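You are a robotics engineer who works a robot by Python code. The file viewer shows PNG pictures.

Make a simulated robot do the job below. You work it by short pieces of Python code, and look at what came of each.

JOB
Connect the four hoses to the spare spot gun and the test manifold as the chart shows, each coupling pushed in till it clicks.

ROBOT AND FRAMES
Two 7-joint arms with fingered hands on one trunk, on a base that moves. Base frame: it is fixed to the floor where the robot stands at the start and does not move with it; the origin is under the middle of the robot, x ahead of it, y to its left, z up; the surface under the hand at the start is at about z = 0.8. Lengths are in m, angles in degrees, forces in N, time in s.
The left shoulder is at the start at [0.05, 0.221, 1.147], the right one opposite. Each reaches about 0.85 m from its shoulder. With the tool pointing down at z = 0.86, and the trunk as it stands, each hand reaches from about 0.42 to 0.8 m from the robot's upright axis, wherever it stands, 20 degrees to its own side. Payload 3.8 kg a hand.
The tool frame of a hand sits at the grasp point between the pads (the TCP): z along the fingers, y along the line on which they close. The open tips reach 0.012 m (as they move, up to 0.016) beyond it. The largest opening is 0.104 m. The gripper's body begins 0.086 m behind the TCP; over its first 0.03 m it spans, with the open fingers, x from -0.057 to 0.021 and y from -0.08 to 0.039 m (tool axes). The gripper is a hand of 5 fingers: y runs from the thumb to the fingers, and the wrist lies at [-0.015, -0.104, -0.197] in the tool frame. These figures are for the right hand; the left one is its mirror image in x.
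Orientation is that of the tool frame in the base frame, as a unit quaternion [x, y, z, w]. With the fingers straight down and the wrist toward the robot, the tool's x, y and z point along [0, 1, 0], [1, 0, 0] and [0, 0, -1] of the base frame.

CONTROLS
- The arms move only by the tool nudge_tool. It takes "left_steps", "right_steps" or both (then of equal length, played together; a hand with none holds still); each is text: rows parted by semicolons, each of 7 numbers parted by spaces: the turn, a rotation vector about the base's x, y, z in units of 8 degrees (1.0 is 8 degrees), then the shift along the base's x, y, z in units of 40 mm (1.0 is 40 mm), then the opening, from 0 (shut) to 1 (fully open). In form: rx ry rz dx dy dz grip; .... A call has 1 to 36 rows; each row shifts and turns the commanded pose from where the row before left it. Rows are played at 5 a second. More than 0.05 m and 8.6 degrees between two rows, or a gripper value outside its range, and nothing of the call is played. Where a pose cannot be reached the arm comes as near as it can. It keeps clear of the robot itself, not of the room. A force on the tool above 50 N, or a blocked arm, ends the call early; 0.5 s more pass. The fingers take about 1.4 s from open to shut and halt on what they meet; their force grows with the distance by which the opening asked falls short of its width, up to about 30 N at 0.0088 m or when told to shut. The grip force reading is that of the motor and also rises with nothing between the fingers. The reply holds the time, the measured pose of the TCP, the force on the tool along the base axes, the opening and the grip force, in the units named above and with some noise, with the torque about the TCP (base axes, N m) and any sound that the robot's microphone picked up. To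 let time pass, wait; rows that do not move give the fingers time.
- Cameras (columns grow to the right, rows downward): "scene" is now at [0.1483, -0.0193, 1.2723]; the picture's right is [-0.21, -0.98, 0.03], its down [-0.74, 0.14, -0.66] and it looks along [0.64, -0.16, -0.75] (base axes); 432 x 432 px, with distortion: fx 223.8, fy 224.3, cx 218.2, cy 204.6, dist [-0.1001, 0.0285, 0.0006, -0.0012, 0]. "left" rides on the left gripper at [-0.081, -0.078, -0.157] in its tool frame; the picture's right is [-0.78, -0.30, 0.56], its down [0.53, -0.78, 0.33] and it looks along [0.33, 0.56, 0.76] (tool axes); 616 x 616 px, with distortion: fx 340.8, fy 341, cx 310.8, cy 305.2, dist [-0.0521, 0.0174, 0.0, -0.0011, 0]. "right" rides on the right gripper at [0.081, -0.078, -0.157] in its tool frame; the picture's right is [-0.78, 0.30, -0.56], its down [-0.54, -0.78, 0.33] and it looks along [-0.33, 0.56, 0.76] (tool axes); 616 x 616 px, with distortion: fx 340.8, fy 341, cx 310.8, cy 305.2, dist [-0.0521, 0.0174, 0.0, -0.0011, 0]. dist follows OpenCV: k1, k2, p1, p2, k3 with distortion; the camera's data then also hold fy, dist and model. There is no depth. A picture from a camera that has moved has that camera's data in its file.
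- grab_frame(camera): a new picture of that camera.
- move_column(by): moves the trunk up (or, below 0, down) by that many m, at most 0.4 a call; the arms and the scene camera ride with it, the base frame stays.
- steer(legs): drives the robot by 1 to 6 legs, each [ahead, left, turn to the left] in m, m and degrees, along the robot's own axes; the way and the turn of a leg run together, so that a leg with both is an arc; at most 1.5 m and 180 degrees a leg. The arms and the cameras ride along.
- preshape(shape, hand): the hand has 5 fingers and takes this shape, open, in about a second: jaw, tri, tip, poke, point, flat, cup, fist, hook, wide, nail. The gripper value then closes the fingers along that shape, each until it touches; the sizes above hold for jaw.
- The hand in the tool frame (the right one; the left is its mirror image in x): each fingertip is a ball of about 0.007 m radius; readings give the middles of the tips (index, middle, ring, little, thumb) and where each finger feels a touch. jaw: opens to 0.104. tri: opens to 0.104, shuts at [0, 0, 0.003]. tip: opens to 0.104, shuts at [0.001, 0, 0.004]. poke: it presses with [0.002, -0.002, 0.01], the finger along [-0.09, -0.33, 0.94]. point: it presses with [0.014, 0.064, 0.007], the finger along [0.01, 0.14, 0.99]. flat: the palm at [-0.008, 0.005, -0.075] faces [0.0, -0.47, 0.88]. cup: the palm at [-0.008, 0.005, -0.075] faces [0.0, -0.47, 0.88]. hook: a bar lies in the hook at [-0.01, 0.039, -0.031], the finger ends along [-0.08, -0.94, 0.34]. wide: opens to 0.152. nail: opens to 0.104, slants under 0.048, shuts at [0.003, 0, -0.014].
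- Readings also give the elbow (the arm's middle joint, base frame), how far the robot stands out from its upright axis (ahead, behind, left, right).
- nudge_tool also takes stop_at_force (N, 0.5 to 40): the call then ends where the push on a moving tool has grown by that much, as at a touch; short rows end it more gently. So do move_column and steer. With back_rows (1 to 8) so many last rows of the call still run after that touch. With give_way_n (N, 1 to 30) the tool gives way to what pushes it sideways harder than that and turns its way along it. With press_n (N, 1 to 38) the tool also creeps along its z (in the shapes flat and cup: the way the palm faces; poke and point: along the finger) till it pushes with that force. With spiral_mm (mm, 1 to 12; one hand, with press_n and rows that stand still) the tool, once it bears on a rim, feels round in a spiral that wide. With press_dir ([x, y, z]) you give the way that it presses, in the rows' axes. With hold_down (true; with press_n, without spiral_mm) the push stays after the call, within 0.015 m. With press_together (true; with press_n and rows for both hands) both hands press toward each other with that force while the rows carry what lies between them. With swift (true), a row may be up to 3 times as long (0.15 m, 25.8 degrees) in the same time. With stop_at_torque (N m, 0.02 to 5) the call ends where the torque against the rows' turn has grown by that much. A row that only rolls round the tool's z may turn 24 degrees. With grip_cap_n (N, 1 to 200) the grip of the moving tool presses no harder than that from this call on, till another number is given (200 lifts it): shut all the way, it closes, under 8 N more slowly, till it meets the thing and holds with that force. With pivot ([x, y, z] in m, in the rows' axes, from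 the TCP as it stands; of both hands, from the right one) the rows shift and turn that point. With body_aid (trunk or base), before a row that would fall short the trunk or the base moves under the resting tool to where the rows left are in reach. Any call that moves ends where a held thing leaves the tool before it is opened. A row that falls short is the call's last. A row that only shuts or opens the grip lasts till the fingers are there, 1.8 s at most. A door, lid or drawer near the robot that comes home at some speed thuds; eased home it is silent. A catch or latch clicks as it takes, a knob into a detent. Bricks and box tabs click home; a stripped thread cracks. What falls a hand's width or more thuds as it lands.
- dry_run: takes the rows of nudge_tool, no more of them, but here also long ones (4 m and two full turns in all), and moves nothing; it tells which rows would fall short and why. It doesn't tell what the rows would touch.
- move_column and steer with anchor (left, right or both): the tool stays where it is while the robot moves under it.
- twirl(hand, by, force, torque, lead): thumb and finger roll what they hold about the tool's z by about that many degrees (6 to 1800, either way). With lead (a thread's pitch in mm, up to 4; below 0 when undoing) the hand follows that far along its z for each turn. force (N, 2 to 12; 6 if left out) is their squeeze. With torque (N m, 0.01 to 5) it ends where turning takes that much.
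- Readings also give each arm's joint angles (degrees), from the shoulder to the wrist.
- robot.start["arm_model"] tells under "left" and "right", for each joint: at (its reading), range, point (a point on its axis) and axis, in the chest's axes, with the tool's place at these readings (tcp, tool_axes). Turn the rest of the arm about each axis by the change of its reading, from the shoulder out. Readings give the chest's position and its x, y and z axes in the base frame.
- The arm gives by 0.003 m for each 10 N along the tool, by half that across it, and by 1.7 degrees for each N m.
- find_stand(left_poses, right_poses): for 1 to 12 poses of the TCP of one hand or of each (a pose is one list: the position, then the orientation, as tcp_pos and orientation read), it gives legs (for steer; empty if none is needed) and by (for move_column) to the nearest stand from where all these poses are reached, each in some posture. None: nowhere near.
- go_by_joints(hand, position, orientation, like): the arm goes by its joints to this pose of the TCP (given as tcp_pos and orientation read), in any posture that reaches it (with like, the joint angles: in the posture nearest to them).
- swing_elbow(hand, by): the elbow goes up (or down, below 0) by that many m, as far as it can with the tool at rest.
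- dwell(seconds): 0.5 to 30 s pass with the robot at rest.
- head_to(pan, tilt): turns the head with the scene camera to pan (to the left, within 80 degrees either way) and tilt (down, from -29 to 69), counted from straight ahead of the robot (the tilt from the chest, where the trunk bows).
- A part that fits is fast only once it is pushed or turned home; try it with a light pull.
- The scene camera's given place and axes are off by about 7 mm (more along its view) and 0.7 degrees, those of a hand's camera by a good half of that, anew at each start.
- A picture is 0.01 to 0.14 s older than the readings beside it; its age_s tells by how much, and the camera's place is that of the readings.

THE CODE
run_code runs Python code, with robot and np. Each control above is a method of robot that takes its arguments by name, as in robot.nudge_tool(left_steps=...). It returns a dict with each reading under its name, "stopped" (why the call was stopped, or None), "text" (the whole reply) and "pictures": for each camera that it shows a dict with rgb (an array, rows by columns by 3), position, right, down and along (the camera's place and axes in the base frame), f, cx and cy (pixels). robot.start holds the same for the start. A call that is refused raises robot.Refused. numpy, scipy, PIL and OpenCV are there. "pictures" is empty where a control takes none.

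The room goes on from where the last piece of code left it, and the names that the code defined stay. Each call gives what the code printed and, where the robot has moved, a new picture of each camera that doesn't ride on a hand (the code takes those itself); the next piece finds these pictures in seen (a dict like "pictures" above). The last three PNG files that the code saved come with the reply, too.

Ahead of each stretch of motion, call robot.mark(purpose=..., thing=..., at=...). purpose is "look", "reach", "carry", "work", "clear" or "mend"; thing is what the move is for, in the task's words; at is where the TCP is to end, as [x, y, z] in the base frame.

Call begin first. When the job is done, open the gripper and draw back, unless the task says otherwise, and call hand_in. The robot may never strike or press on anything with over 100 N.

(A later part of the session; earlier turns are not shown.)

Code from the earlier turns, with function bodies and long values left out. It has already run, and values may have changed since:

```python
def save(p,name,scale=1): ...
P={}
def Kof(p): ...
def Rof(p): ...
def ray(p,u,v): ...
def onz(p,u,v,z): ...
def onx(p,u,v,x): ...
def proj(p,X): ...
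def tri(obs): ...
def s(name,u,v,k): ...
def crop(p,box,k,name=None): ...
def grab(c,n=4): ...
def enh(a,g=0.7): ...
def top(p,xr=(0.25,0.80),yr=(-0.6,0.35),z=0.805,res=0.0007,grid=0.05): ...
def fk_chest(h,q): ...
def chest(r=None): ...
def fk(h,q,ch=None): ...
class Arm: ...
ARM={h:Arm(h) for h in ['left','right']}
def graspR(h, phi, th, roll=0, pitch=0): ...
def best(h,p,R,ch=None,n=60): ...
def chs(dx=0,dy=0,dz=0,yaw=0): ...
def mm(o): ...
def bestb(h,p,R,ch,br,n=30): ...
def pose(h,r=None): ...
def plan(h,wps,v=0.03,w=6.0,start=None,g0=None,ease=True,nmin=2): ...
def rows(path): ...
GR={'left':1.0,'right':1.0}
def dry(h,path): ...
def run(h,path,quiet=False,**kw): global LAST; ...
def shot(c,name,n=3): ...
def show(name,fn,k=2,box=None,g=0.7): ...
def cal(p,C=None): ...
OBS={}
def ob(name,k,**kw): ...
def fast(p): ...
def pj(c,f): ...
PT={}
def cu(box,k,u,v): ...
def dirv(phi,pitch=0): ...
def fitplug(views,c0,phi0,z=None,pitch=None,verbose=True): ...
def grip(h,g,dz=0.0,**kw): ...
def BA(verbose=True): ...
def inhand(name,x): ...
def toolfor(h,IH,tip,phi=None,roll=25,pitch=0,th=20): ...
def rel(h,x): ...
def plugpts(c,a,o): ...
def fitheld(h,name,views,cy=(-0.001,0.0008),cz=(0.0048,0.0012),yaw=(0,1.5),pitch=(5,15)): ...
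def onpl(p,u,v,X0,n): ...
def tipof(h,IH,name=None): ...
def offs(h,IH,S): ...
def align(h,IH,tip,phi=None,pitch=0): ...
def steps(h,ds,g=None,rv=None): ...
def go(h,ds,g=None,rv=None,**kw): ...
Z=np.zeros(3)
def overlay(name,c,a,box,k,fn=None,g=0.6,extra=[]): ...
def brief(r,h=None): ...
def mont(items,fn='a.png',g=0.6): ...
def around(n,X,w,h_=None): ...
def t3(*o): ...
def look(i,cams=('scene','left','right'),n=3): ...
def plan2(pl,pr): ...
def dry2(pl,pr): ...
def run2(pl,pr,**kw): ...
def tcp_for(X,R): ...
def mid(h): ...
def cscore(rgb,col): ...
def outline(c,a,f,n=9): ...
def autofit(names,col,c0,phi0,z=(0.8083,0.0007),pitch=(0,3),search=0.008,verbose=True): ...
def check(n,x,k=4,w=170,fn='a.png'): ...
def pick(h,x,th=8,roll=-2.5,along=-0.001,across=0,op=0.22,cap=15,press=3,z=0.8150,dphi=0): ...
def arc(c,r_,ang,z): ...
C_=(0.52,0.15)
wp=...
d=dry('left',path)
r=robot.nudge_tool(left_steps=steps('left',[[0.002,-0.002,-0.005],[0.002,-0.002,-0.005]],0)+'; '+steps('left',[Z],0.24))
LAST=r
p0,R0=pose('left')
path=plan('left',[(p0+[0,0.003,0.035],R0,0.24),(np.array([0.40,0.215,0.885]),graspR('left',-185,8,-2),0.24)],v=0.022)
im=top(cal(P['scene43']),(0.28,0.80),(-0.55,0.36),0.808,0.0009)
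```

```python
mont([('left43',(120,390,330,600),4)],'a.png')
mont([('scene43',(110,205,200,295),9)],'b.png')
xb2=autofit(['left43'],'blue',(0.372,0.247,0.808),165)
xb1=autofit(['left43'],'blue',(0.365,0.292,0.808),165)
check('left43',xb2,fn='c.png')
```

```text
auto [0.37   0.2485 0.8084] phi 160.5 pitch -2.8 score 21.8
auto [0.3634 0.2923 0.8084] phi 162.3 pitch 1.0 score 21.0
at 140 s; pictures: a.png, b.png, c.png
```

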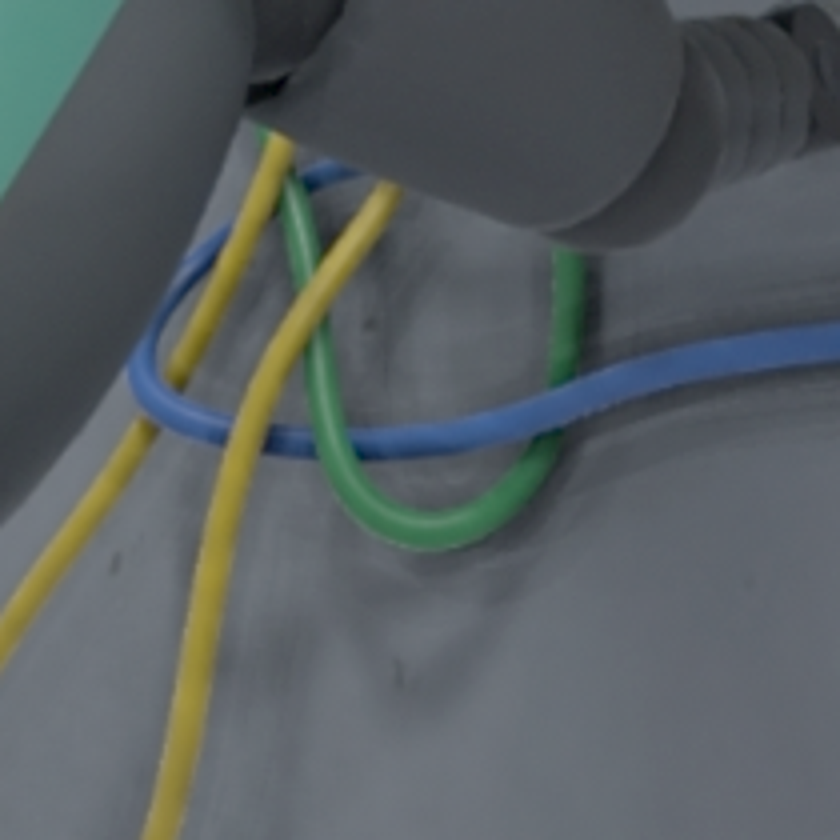

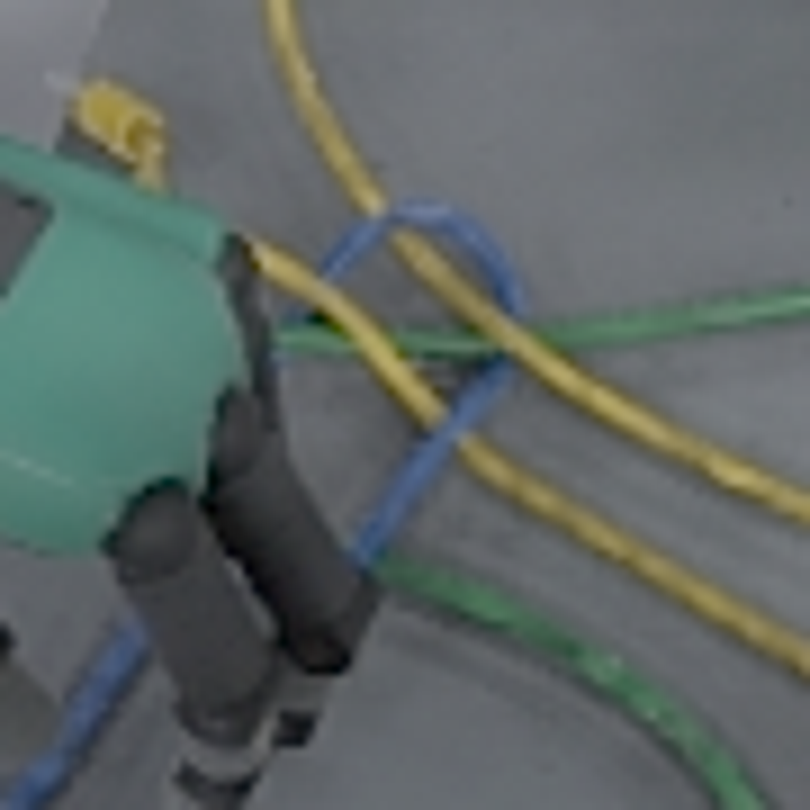

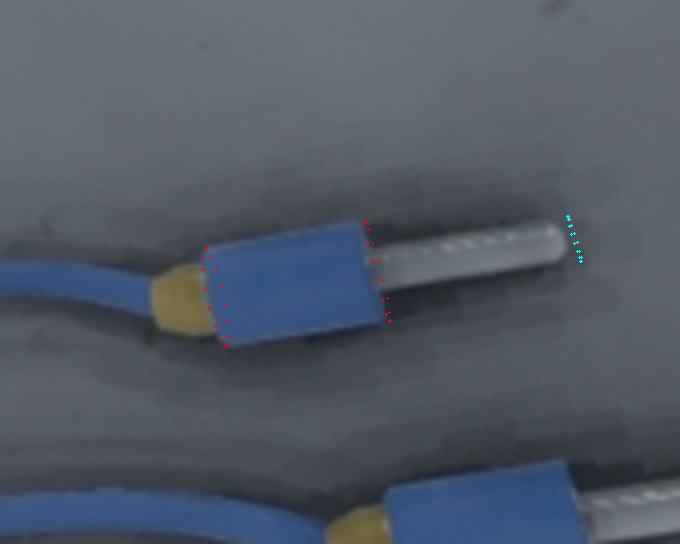

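```python
xb2=autofit(['left43'],'blue',(0.370,0.2485,0.808),162,pitch=(0,1.0))
x=xb2.copy();x[3]-=360
ch=chest()
for phi in (x[3],x[3]+5):
    print(phi,bestb('left',[x[0],x[1],0.815],graspR('left',phi,8,-2.5),ch,-1))
piv=np.array([0.545,0.165])
for ang,phi in [(175,-185),(200,-160),(225,-135),(243,-112)]:
    p=arc(piv,0.186,ang,0.845);print(p.round(3),bestb('left',p,graspR('left',phi,8,-2.5),ch,-1))
R=graspR('left',x[3],8,-2.5)
dry('left',plan('left',[([x[0],x[1],0.83],R,0.22),([x[0],x[1],0.815],R,0.22)]))
im=top(cal(P['scene43']),(0.33,0.63),(-0.12,0.33),0.804,0.0005);im.save('a.png')
```

```text
auto [0.3699 0.2485 0.8083] phi 160.0 pitch -0.5 score 21.7
-199.9892078437058 (33, [77, 36, -85, 95, 112, -82, -79])
-194.9892078437058 (43, [87, 38, -98, 96, 120, -72, -78])
[0.36  0.181 0.845] (37, [71, 36, -78, 107, 104, -74, -54])
[0.37  0.101 0.845] (28, [93, 31, -104, 116, 97, -40, -15])
[0.413 0.033 0.845] (30, [90, 18, -102, 114, 60, -43, 39])
[ 0.461 -0.001  0.845] (31, [72, 8, -88, 106, 37, -66, 57])
dry 4 rows: every row is in reach
left fingertips at the last pose, as now bent (base frame): [[0.356, 0.232, 0.81], [0.372, 0.226, 0.808], [0.404, 0.244, 0.864], [0.416, 0.241, 0.868], [0.377, 0.266, 0.809]]
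at 140 s; pictures: scene, a.png
```

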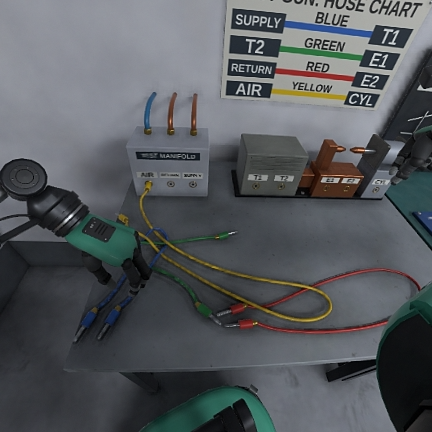

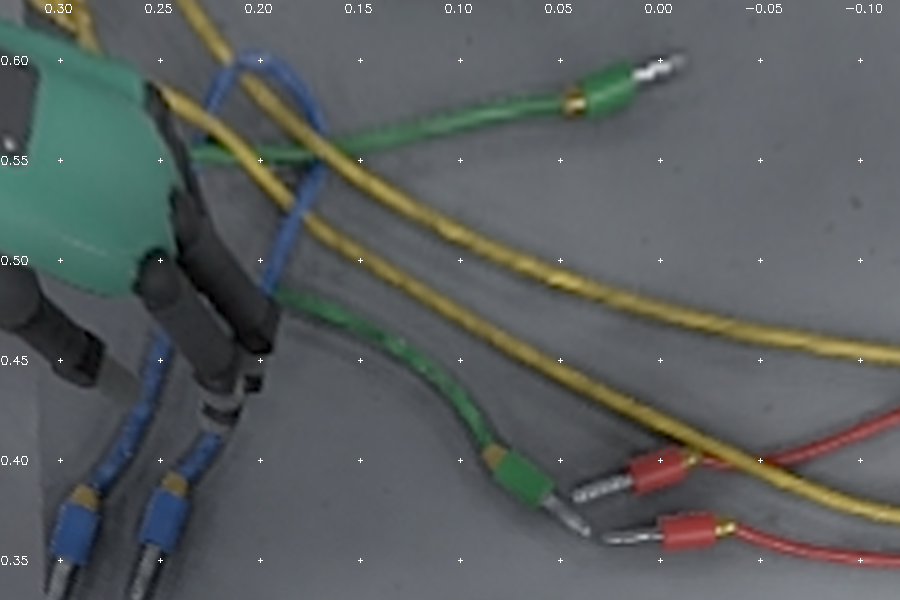

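```python
robot.mark(purpose='reach',thing='blue hose coupling (inner end)',at=[0.370,0.2485,0.815])
r=pick('left',x,th=8,cap=15)
shot('left','left44',1)
mont([('left44',(200,280,480,520),3)],'a.png')
```

```text
stop None err [1.4 0.9 2. ] F [-0.8, 0.4, 2.1]
t 143.7 stopped: None base [0.0565, 0.0444, 24.9]
left [0.373, 0.2476, 0.8135] [0.982, -0.177, -0.071, 0.007] F [-0.1, -2.1, 3.8] M [-0.05, 0.0, -0.03] open 0.0091 gf 7.8 q [78.8, 35.2, -88.4, 93.6, 113.9, -80.7, -79.8]
  > left_mean force: [-0.54, -0.24, 2.9]
  > left_touch: [[-0.0094, 0.005, 0.0053], [0.0108, 0.0091, 0.0109], -, -, [-0.0001, -0.0119, 0.0051]]
  > right_mean force: [0.29, 0.25, 0.33]
  > left joints allow a turn about the tool's z of: [110.0, -220.0]
tips along/across/up [[6.7, 10.9, 1.5], [-10.3, 11.9, 1.0], [-3.2, -15.8, 0.3]]
at 144 s; pictures: scene, a.png
```

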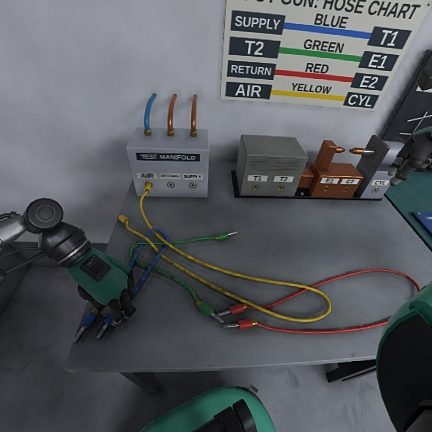

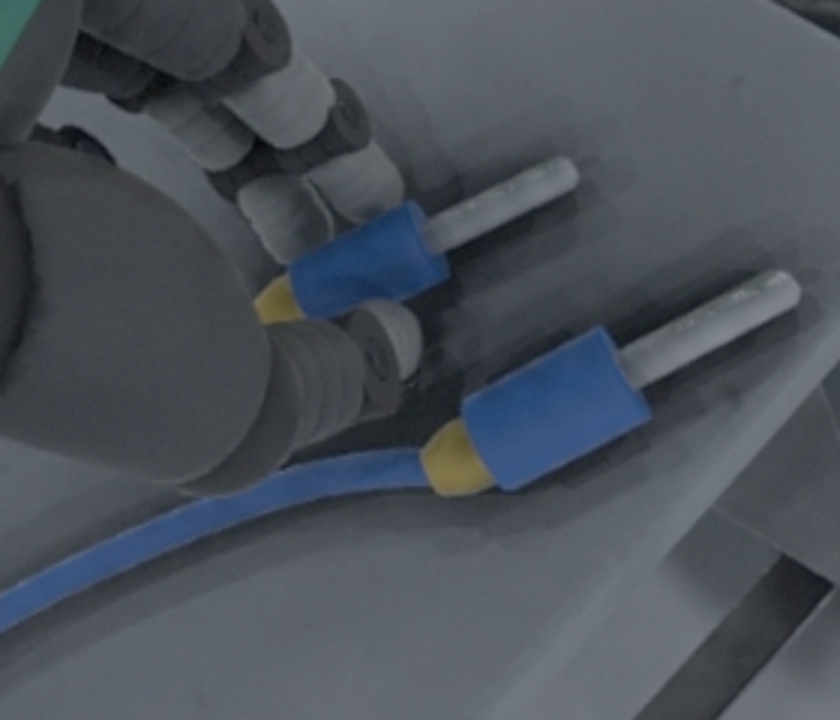

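```python
robot.mark(purpose='carry',thing='blue hose coupling (inner end), off the yellow hose',at=[0.451,0.004,0.83])
G=lambda phi,th=8,roll=-2.5:graspR('left',phi,th,roll)
wp=[(arc(piv,0.188,158,0.835),G(-197),0),(arc(piv,0.186,178,0.852),G(-178),0),(arc(piv,0.185,202,0.855),G(-153),0),(arc(piv,0.185,226,0.848),G(-128),0),([0.452,0.005,0.830],G(-113),0)]
path=plan('left',wp,v=0.022,w=6.5)
d=robot.dry_run(left_steps=rows(path));print(len(path),d['text'][:200])
if 'every row is in reach' in d['text']:
    r=run('left',path,grip_cap_n=20)
    look(45,('left','scene'),1)
    show('left45','a.png',1.6)
    top(cal(P['scene45']),(0.33,0.68),(-0.15,0.35),0.804,0.0005).save('b.png')
```

```text
19 every row is in reach
left fingertips at the last pose, as now bent (base frame): [[0.458, -0.008, 0.826], [0.465, 0.008, 0.824], [0.456, 0.039, 0.88], [0.46, 0.05, 0.885], [0.436, 0.011, 0.825]]
t 147.9 stopped: None base [0.0565, 0.0444, 24.9]
left [0.4555, 0.006, 0.8289] [0.831, 0.551, -0.045, 0.056] F [-1.0, 0.1, -0.5] M [-0.01, 0.03, 0.0] open 0.0107 gf 19.7 q [75.3, 9.2, -93.2, 107.0, 37.5, -61.0, 60.8]
  > left_touch: [[-0.0067, 0.0071, 0.0053], [0.0081, 0.0069, 0.0024], -, -, [0.0004, -0.0099, 0.003]]
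  > left joints allow a turn about the tool's z of: [130.0, -100.0]
  err mm [ 3.5  1.  -1.1] deg [ 0.1 -0.   0.3]
at 149 s; pictures: scene, a.png, b.png
```

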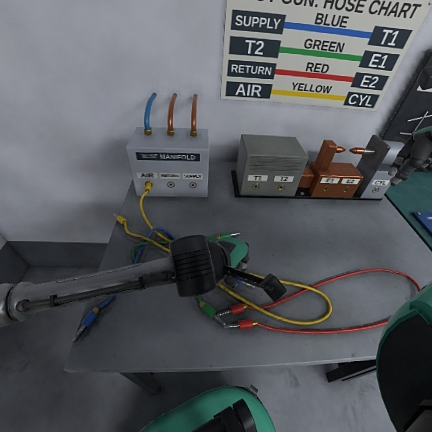

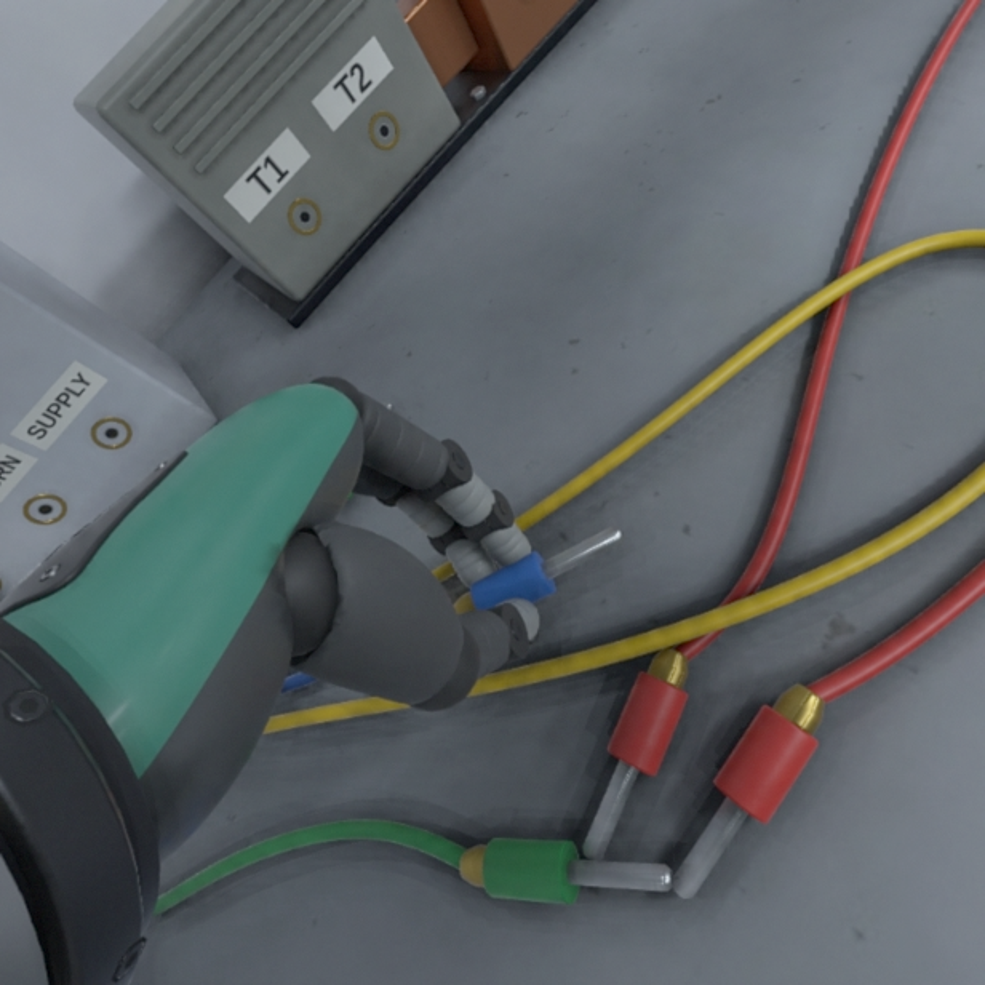

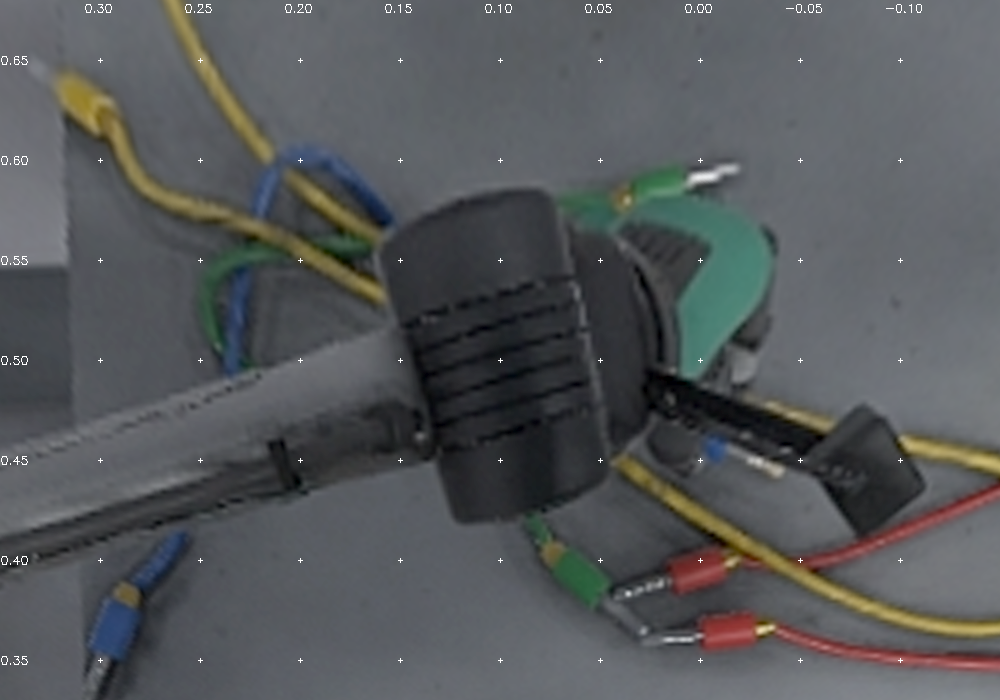

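```python
robot.mark(purpose='carry',thing='blue hose coupling (inner end), off the yellow hose',at=[0.452,0.003,0.818])
r=go('left',[[-0.002,-0.0015,-0.006],[-0.001,-0.001,-0.0045]],0)
robot.mark(purpose='clear',thing='blue hose coupling (inner end)',at=[0.45,0.01,0.87])
r=go('left',[Z,[0,0,0.004],[0,0,0.014],[-0.002,0.004,0.025]],0.24)
look(46,('left','scene'),2)
show('left46','a.png',1.6)
top(cal(P['scene46']),(0.33,0.68),(-0.15,0.35),0.804,0.0005).save('b.png')
```

```text
t 150.0 stopped: None base [0.0565, 0.0444, 24.9]
left [0.4493, 0.0031, 0.8176] [0.832, 0.55, -0.045, 0.056] F [-0.2, -0.2, -0.7] M [0.0, -0.01, -0.02] open 0.0101 gf 20.6 q [74.2, 9.2, -94.1, 107.1, 35.6, -60.6, 61.5]
  > left_touch: [[-0.0077, 0.0059, 0.0047], [0.0073, 0.0067, 0.0026], -, -, [-0.0002, -0.0093, 0.0033]]
  > left joints allow a turn about the tool's z of: [130.0, -100.0]
t 151.9 stopped: None base [0.0565, 0.0444, 24.9]
left [0.4476, 0.0068, 0.8612] [0.832, 0.55, -0.048, 0.055] F [-0.1, 0.4, 0.2] M [-0.03, 0.0, 0.01] open 0.0278 gf 0.1 q [77.9, 10.0, -90.7, 110.7, 41.0, -64.4, 61.0]
  > left joints allow a turn about the tool's z of: [140.0, -100.0]
at 152 s; pictures: scene, a.png, b.png
```

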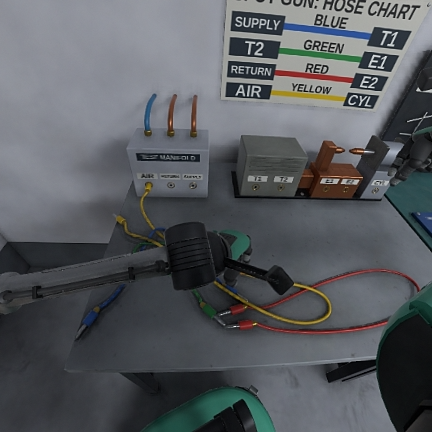

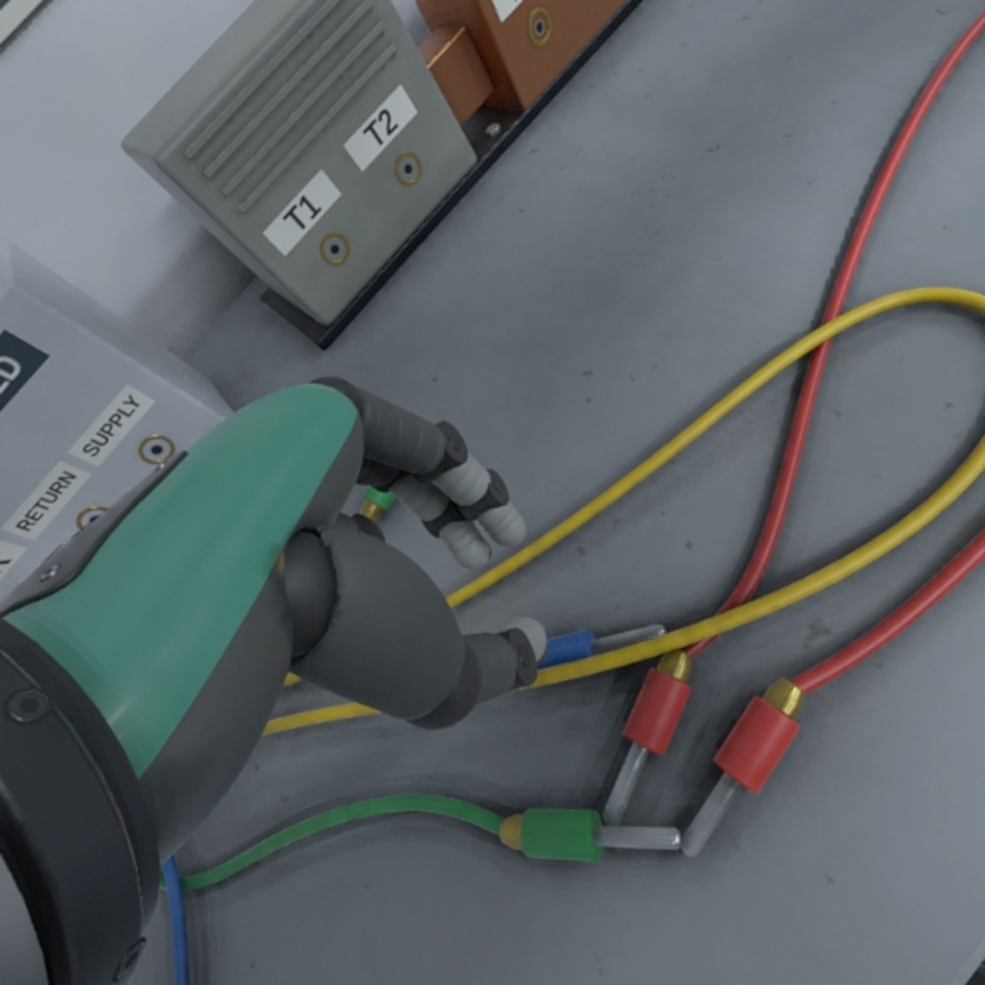

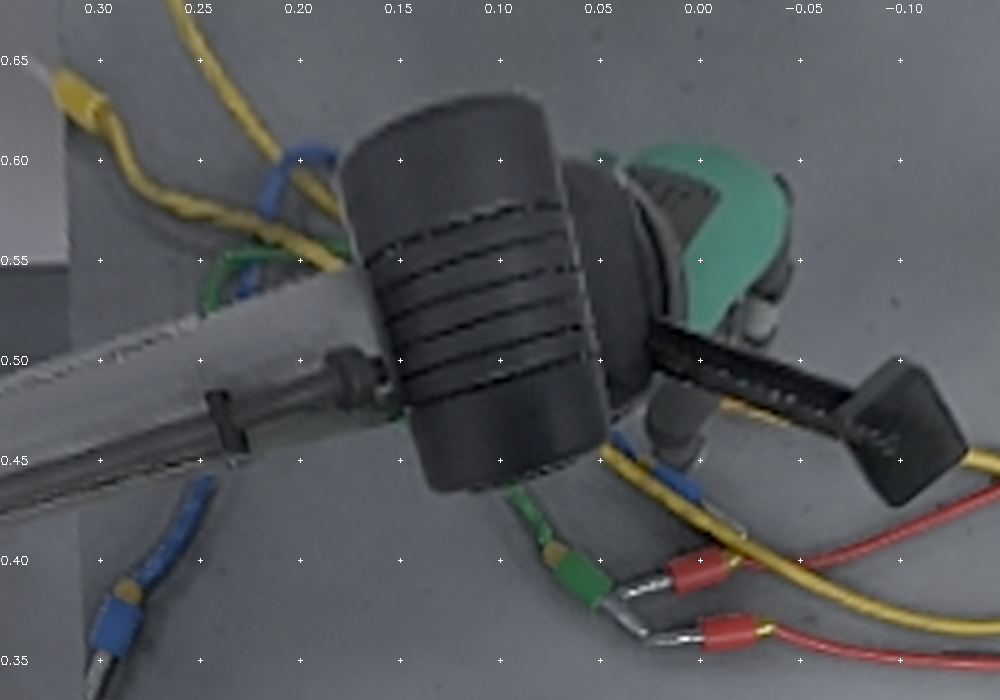

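```python
def skel(h,q,ch=None):
    c,C=ch or chest();p,R,pts,_=ARM[h].fk(np.array(q,float));p=c+C@p[0];R=C@R[0];pts=c+pts[0]@C.T
    sx=1 if h=='right' else -1
    cam=p+R@[sx*0.085,-0.085,-0.166]
    segs=[(pts[1],pts[3],0.055),(pts[3],pts[5],0.045),(pts[5],pts[6],0.05),(pts[6],p+R@[-sx*0.017,-0.02,-0.09],0.042),(p+R@[-sx*0.017,0,-0.07],p,0.035),(pts[6],cam,0.028)]
    return segs
def clear2(ql,qr,ch=None):
    t=np.linspace(0,1,12)[:,None];best=9
    for a,b,r1 in skel('left',ql,ch):
        for c,d,r2 in skel('right',qr,ch):
            D=np.linalg.norm((a+t*(b-a))[:,None]-(c+t*(d-c))[None],axis=-1).min()-r1-r2;best=min(best,D)
    return round(best,3)
ch=chest()
qs={}
for name,p,R in [('y2',(0.632,0.30,0.815),graspR('right',45,8,-2.5)),('hov',(0.62,0.28,0.89),graspR('right',45,8,-2.5)),('m1',(0.60,0.15,0.90),graspR('right',25,8,5)),('m2',(0.62,-0.1,0.92),graspR('right',5,8,15)),('m3',(0.66,-0.35,0.9),graspR('right',0,10,20)),('cyl',(0.70,-0.487,0.852),graspR('right',2,10,22)),('push',(0.745,-0.485,0.852),graspR('right',2,48,15))]:
    m,q=bestb('right',p,R,ch,1,60);qs[name]=q;print(name,m,q,None if q is None else skel('right',q)[1][0].round(3))
for p,phi in [((0.363,0.292,0.88),-198),((0.33,0.33,0.90),-198),((0.30,0.36,0.92),-198),((0.28,0.40,0.92),-190),((0.33,0.38,0.92),-180)]:
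    m,q=bestb('left',p,graspR('left',phi,8,-2.5),ch,-1,60);print(p,m,q,[clear2(q,qs[k]) for k in ('y2','hov','m1')] if q else None)
mont([('scene46',(100,200,170,260),12)],'a.png')
print([k for k in P if k.startswith('right')][-8:],[k for k in P if k.startswith('left')][-12:])
```

```text
y2 14 [82, -9, -89, 41, -141, 95, -56] [0.412 0.046 1.066]
hov 20 [104, -1, -112, 61, -108, 95, -45] [0.447 0.016 1.163]
m1 23 [118, 20, -122, 90, -91, 92, -22] [ 0.475 -0.091  1.226]
m2 16 [117, 73, -113, 115, -104, 99, -27] [ 0.41  -0.336  1.17 ]
m3 42 [41, 105, -49, 98, -99, 73, -59] [ 0.306 -0.403  1.201]
cyl 50 [36, 93, -46, 61, -93, 65, -89] [ 0.339 -0.393  1.149]
push 27 [45, 101, -74, 83, -137, 30, -17] [ 0.31  -0.405  1.172]
(0.363, 0.292, 0.88) 34 [95, 43, -98, 98, 127, -81, -82] [np.float64(-0.002), np.float64(-0.008), np.float64(0.093)]
(0.33, 0.33, 0.9) 30 [96, 53, -96, 104, 127, -85, -83] [np.float64(0.044), np.float64(0.042), np.float64(0.137)]
(0.3, 0.36, 0.92) 28 [103, 60, -102, 108, 130, -87, -86] [np.float64(0.085), np.float64(0.08), np.float64(0.174)]
(0.28, 0.4, 0.92) 26 [99, 69, -97, 109, 128, -89, -85] [np.float64(0.124), np.float64(0.13), np.float64(0.222)]
(0.33, 0.38, 0.92) 33 [103, 63, -101, 104, 131, -80, -78] [np.float64(0.076), np.float64(0.092), np.float64(0.182)]
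['right33', 'right34', 'right35', 'right36', 'right37', 'right38', 'right39', 'right40'] ['left32', 'left35', 'left37', 'left38', 'left39', 'left40', 'left41', 'left42', 'left43', 'left44', 'left45', 'left46']
at 152 s; pictures: a.png
```

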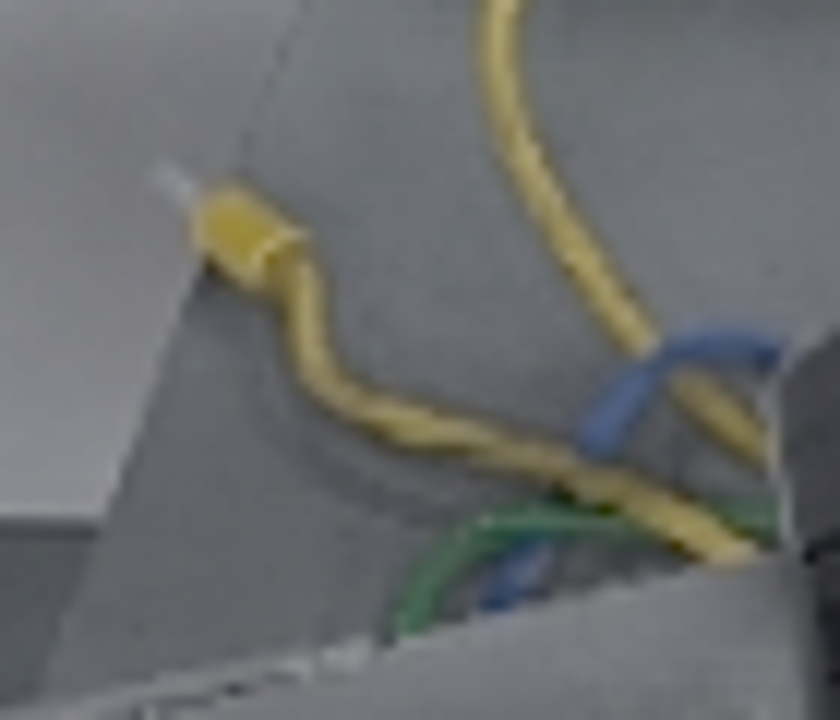

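```python
def track(h,path,q0=None,ch=None):
    q=np.array(LAST[h+'_joint angles'] if q0 is None else q0,float);o=[]
    for p,R,g in path:
        Q,e,_=ARM[h].ik(np.array(p),R,q[None],ch or chest());q=Q[0];o.append((q.copy(),e[0]))
    return o
GRr=lambda phi,th=8,roll=-2.5,pitch=0:graspR('right',phi,th,roll,pitch)
pl=plan('left',[((0.41,0.11,0.905),G(-145),0.24),((0.30,0.36,0.92),G(-192),0.24)],v=0.03,w=7)
pr=plan('right',[((0.595,-0.10,0.99),GRr(50,8,3),0.26),((0.612,0.275,0.885),GRr(45),0.24)],v=0.032,w=7,g0=0.3)
pl=pl+[pl[-1]]*(len(pr)-len(pl));print(len(pl),len(pr))
tl=track('left',pl);tr=track('right',pr)
print([float(clear2(a[0],b[0])) for a,b in zip(tl,tr)]);print(tr[-1][0].round(),tr[-1][1])
ok=dry2(pl,pr)
```

```text
25 25
[0.135, 0.139, 0.145, 0.154, 0.168, 0.188, 0.215, 0.247, 0.281, 0.279, 0.276, 0.269, 0.258, 0.244, 0.229, 0.214, 0.199, 0.186, 0.164, 0.145, 0.128, 0.114, 0.102, 0.092, 0.083]
[ 105.   -1. -115.   64. -106.   94.  -43.] 1.0502216410467777e-08
dry 24 every row is in reach
left
at 152 s; pictures: scene
```

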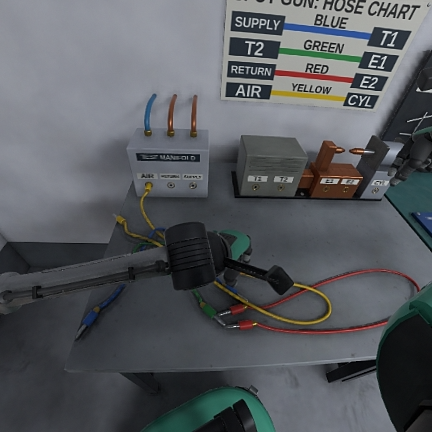

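```python
robot.mark(purpose='reach',thing='yellow hose, free coupling',at=[0.612,0.275,0.885])
r=robot.preshape(shape='tri',hand='right');GR['right']=1;brief(r,'right')
pr=plan('right',[((0.595,-0.10,0.99),GRr(50,8,3),0.4),((0.612,0.275,0.885),GRr(45),0.24)],v=0.032,w=7)
pl=plan('left',[((0.41,0.11,0.905),G(-145),0.24),((0.30,0.36,0.92),G(-192),0.24)],v=0.03,w=7)
pl=pl+[pl[-1]]*(len(pr)-len(pl))
r=run2(pl,pr)
look(47)
show('right47','a.png',1.6);show('left47','b.png',1.6);show('scene47','c.png',2.2)
```

```text
t 152.8 stopped: None base [0.0565, 0.0444, 24.9]
right [0.5792, -0.3203, 1.0294] [0.864, 0.494, 0.053, -0.084] F [0.4, 0.1, 0.6] M [0.02, 0.02, 0.01] open 0.0929 gf 0.1 q [140.6, 122.9, -100.4, 123.4, -116.3, 97.2, -127.9]
t 158.2 stopped: None base [0.0565, 0.0444, 24.9]
left [0.3018, 0.3609, 0.9188] [0.992, -0.106, -0.072, 0.015] F [0.1, 0.0, 0.6] M [0.0, 0.04, 0.0] open 0.0278 gf 0.0 q [79.5, 61.9, -74.5, 109.2, 121.7, -91.9, -76.9]
right [0.6098, 0.2768, 0.8859] [0.92, 0.384, 0.071, -0.007] F [-0.2, 0.5, -0.9] M [-0.03, 0.03, 0.03] open 0.0232 gf 0.1 q [104.5, -0.9, -113.4, 63.5, -107.0, 94.5, -43.2]
  > left joints allow a turn about the tool's z of: [70.0, -90.0]
  > right joints allow a turn about the tool's z of: [40.0, -110.0]
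  err left [ 1.8  0.9 -1.2]
  err right [-2.2  1.8  0.9]
at 158 s; pictures: scene, a.png, b.png, c.png
```

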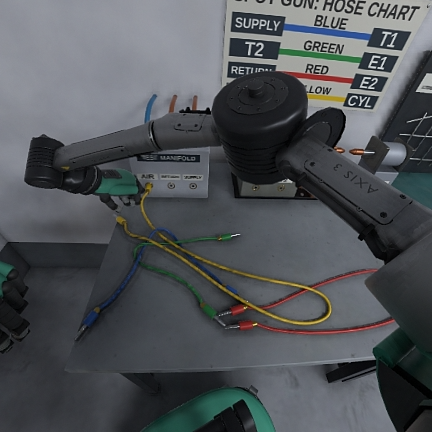

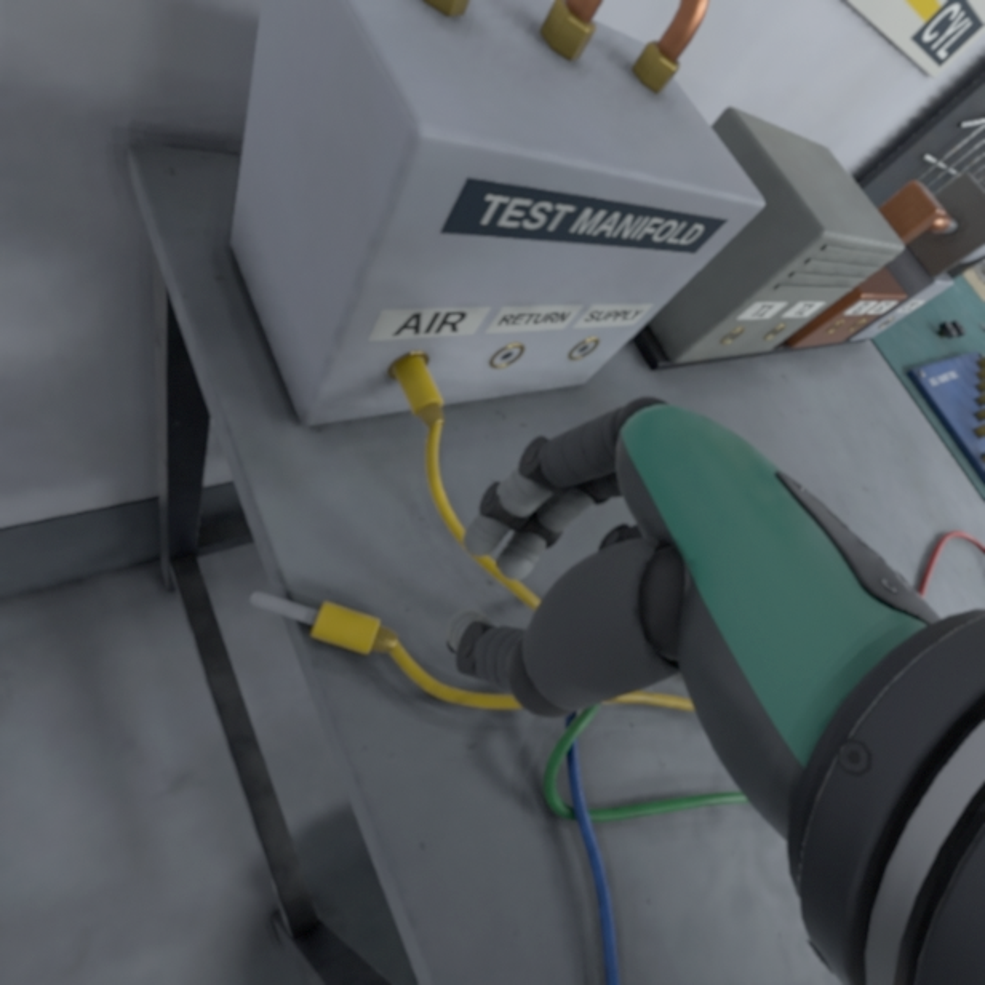

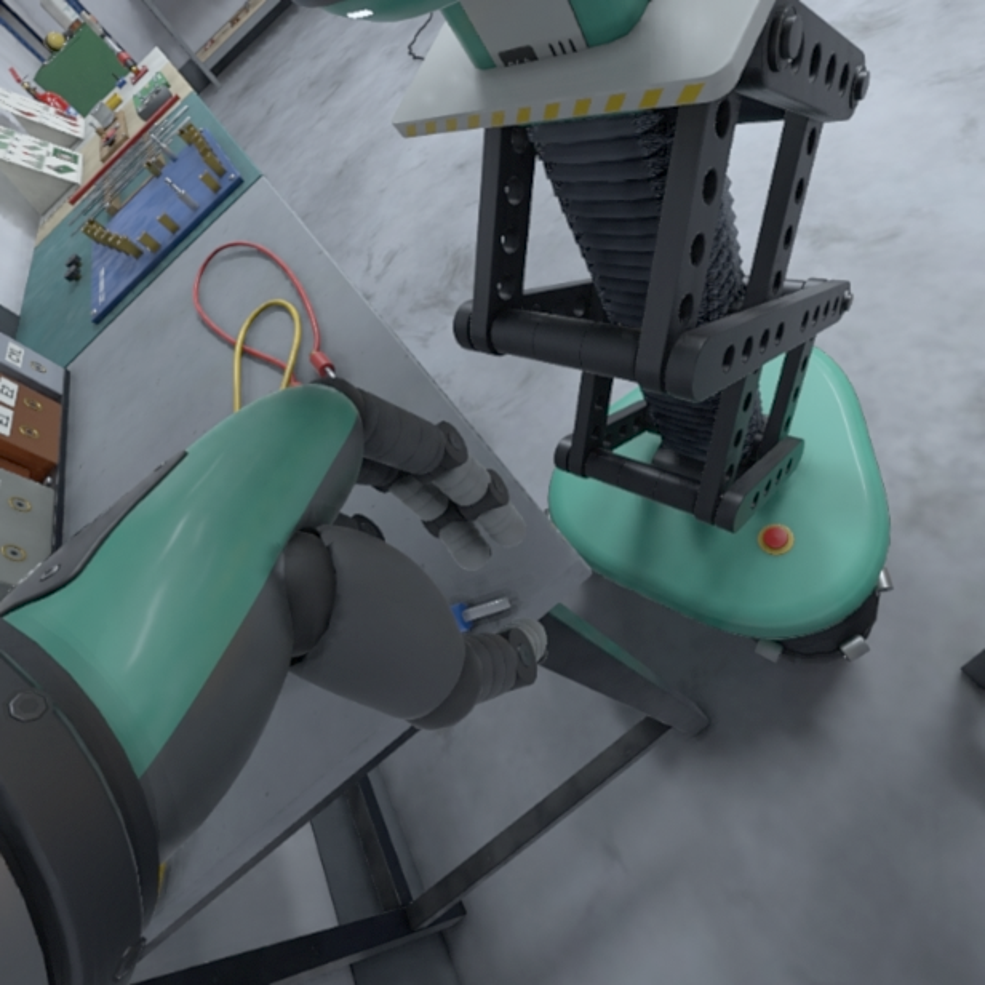

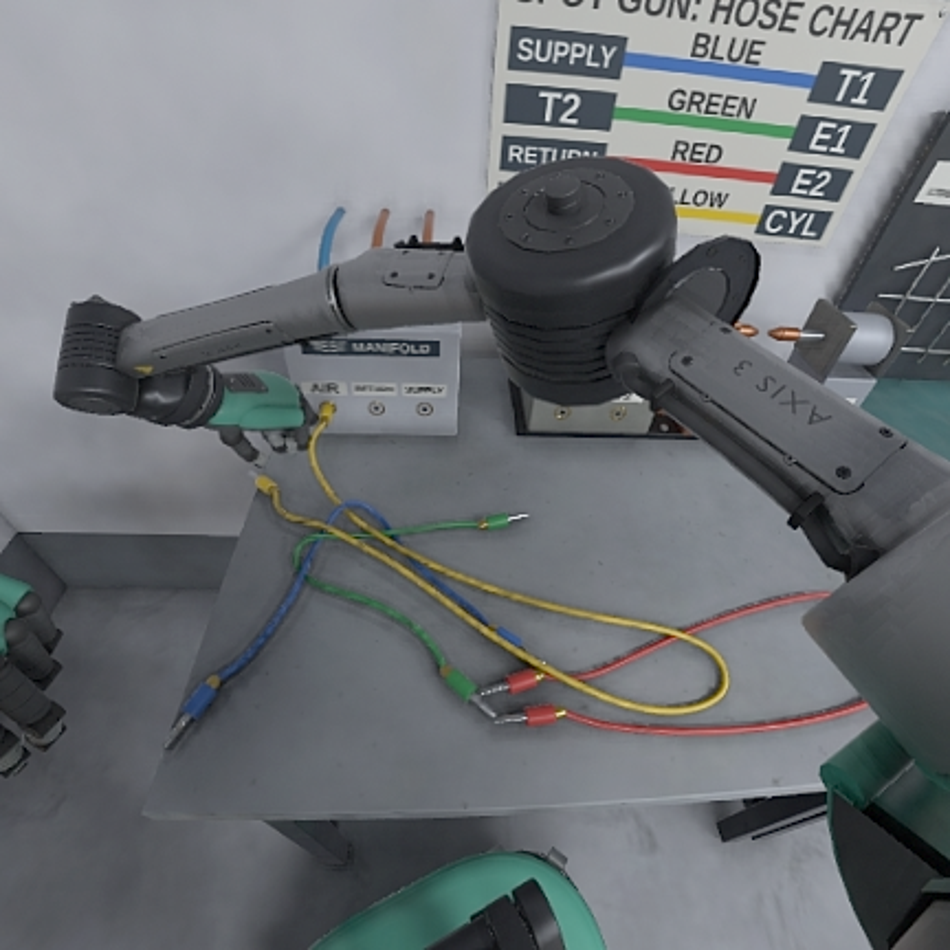

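```python
xy2=autofit(['right47','scene47'],'yellow',(0.631,0.305,0.812),45,z=(0.811,0.003),pitch=(-10,10))
x2=autofit(['right47'],'yellow',(0.631,0.305,0.812),45,z=(0.810,0.002),pitch=(-8,10))
check('right47',xy2,k=6,w=130,fn='a.png');check('scene47',xy2,k=16,w=50,fn='b.png')
mont([('right47',(140,340,340,470),5)],'c.png')
```

```text
auto [0.6242 0.3069 0.8107] phi 48.8 pitch -9.4 score 45.1
auto [0.6242 0.307  0.8114] phi 48.6 pitch -10.2 score 22.4
at 158 s; pictures: a.png, b.png, c.png
```

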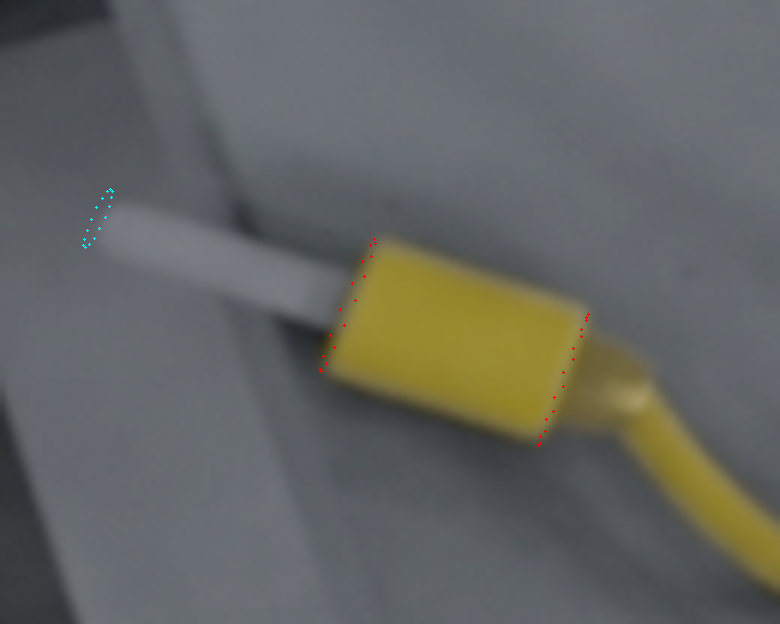

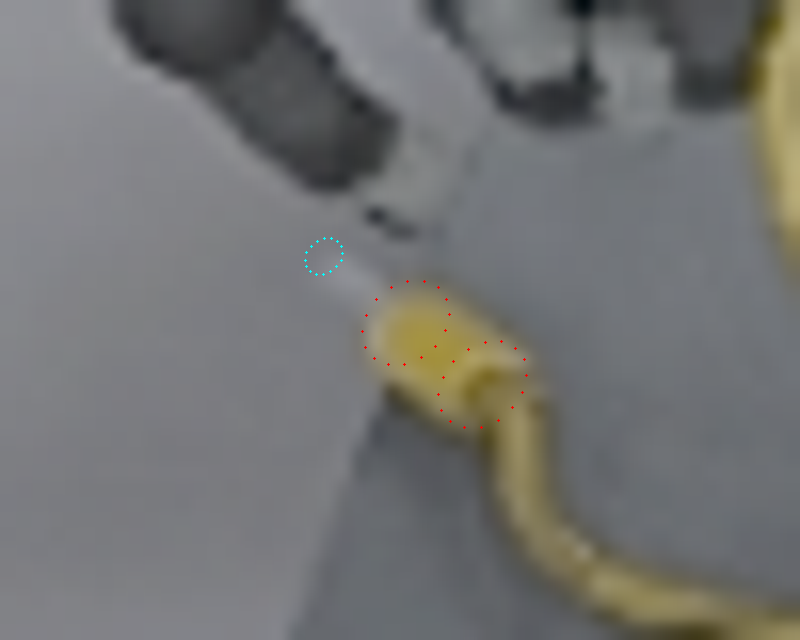

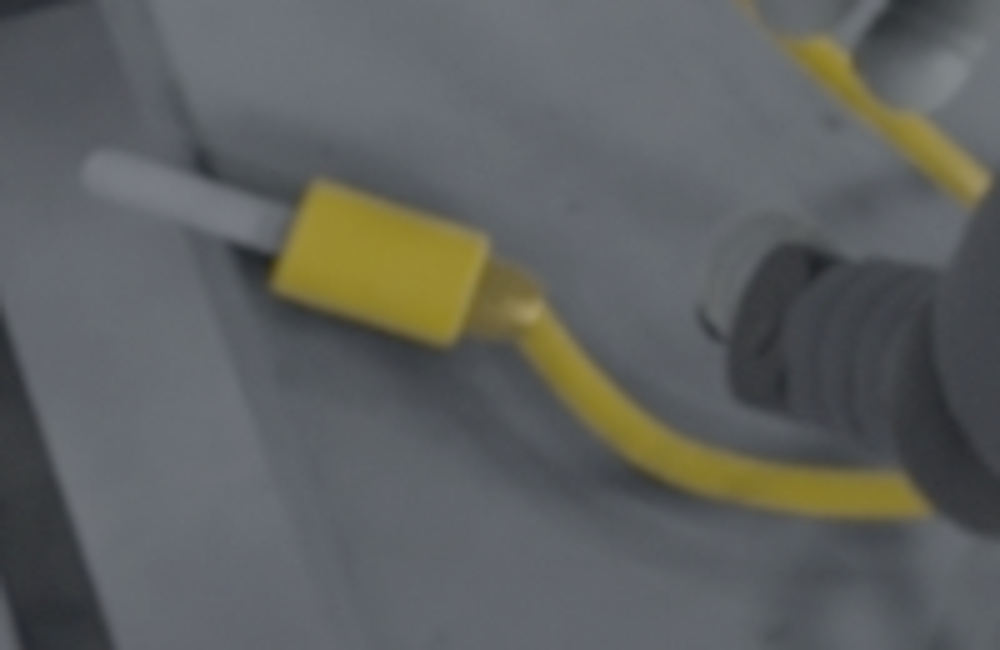

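```python
print({k:v.round(4) for k,v in PT.items() if k in('CYL','E2','E1','T2','T1')})
for th in (0,3,6):
    print(th,bestb('right',[0.624,0.307,0.815],GRr(48.8,th),chest(),1,60), track('right',[([0.624,0.307,0.815],GRr(48.8,th),0)])[0])
print([o for o in OBS if 'CYL' in str(o)][:10])
```

```text
{'T1': array([ 0.7438, -0.0727,  0.8487]), 'T2': array([ 0.7472, -0.1522,  0.8484]), 'E1': array([ 0.7523, -0.303 ,  0.8481]), 'E2': array([ 0.7545, -0.3721,  0.8489]), 'CYL': array([ 0.7613, -0.4849,  0.8459])}
0 (3, [84, -20, -93, 21, -134, 92, -69]) (array([  89.1001,  -21.    , -117.347 ,   21.2573, -107.7163,   87.9266,  -66.2137]), np.float64(0.0003646014005085797))
3 (10, [83, -13, -92, 33, -136, 94, -63]) (array([  92.0082,  -15.4427, -117.0609,   33.429 , -108.5454,   87.3509,  -58.5782]), np.float64(3.756191817592475e-05))
6 (14, [81, -9, -88, 41, -142, 95, -59]) (array([  93.6337,  -11.9706, -117.0519,   41.1061, -109.9095,   86.3009,  -52.9203]), np.float64(5.417318302433324e-06))
[('scene0', 'CYL'), ('scene1', 'CYL'), ('scene2', 'CYL'), ('right0', 'CYL'), ('right39', 'CYL')]
at 158 s; pictures: none, as the robot has not moved
```

```python
robot.mark(purpose='reach',thing='yellow hose, free coupling',at=[0.624,0.307,0.815])
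r=pick('right',xy2,th=2,roll=-1.5,along=0.0,cap=15,dphi=-3)
shot('right','right48',1)
mont([('right48',(170,280,430,500),3)],'a.png')
```

```text
stop None err [-2.4  0.2  1.1] F [0.7, 0.0, -0.5]
t 162.5 stopped: None base [0.0565, 0.0444, 24.9]
right [0.6236, 0.3069, 0.8116] [0.921, 0.389, 0.025, 0.007] F [-0.4, 1.1, 2.5] M [0.04, 0.05, 0.02] open 0.012 gf 15.2 q [86.4, -18.0, -102.2, 24.9, -123.3, 91.3, -62.3]
  > left_mean force: [0.15, -0.03, -0.24]
  > right_mean force: [-0.31, -0.02, 2.42]
  > right_touch: [[0.0084, 0.0056, 0.0044], [-0.0081, 0.0055, 0.003], -, -, [0.0018, -0.0122, 0.0036]]
  > right joints allow a turn about the tool's z of: [0.0, -110.0]
tips along/across/up [[8.1, -11.7, -3.1], [-9.1, -10.5, -3.0], [0.3, 15.5, -2.3]]
at 162 s; pictures: scene, a.png
```

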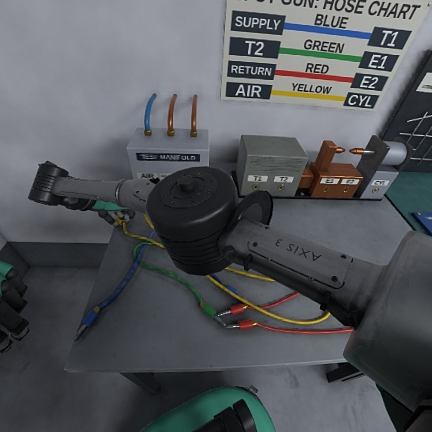

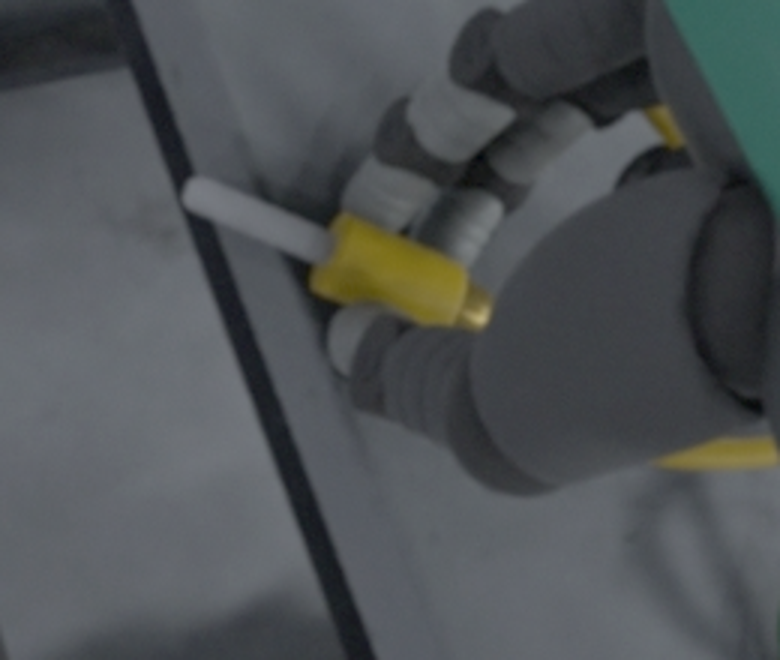

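```python
wp=[((0.618,0.295,0.842),GRr(45,4,0),0),((0.60,0.235,0.885),GRr(38,6,5),0),((0.59,0.10,0.912),GRr(24,8,12),0),((0.595,-0.06,0.915),GRr(10,9,18),0)]
path=plan('right',wp,v=0.028,w=6)
tr=track('right',path);print(len(path),tr[-1][0].round())
d=robot.dry_run(right_steps=rows(path));print(d['text'][:200])
if 'every row is in reach' in d['text']:
    robot.mark(purpose='carry',thing='yellow hose coupling to CYL',at=[0.595,-0.06,0.915])
    r=run('right',path,grip_cap_n=20)
    look(49,('right','scene'),1)
    show('right49','a.png',1.6);show('scene49','b.png',2.2)
```

```text
19 [  92.   72.  -86.  120. -108.  103.  -25.]
every row is in reach
right fingertips at the last pose, as now bent (base frame): [[0.606, -0.068, 0.909], [0.589, -0.07, 0.906], [0.563, -0.076, 0.967], [0.552, -0.078, 0.971], [0.593, -0.045, 0.917
t 166.6 stopped: None base [0.0565, 0.0444, 24.9]
right [0.5952, -0.06, 0.915] [0.982, 0.072, 0.062, -0.162] F [0.5, 0.1, 0.2] M [0.03, -0.01, -0.07] open 0.0097 gf 19.9 q [104.8, 72.3, -99.5, 119.6, -105.1, 99.9, -24.4]
  > right_touch: [[0.0095, 0.0067, 0.0042], [-0.0085, 0.006, 0.0029], -, -, [0.0009, -0.0089, 0.0026]]
  > right joints allow a turn about the tool's z of: [220.0, -110.0]
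  err mm [ 0.2  0.  -0. ] deg [-0.   0.2 -0.2]
at 167 s; pictures: scene, a.png, b.png
```

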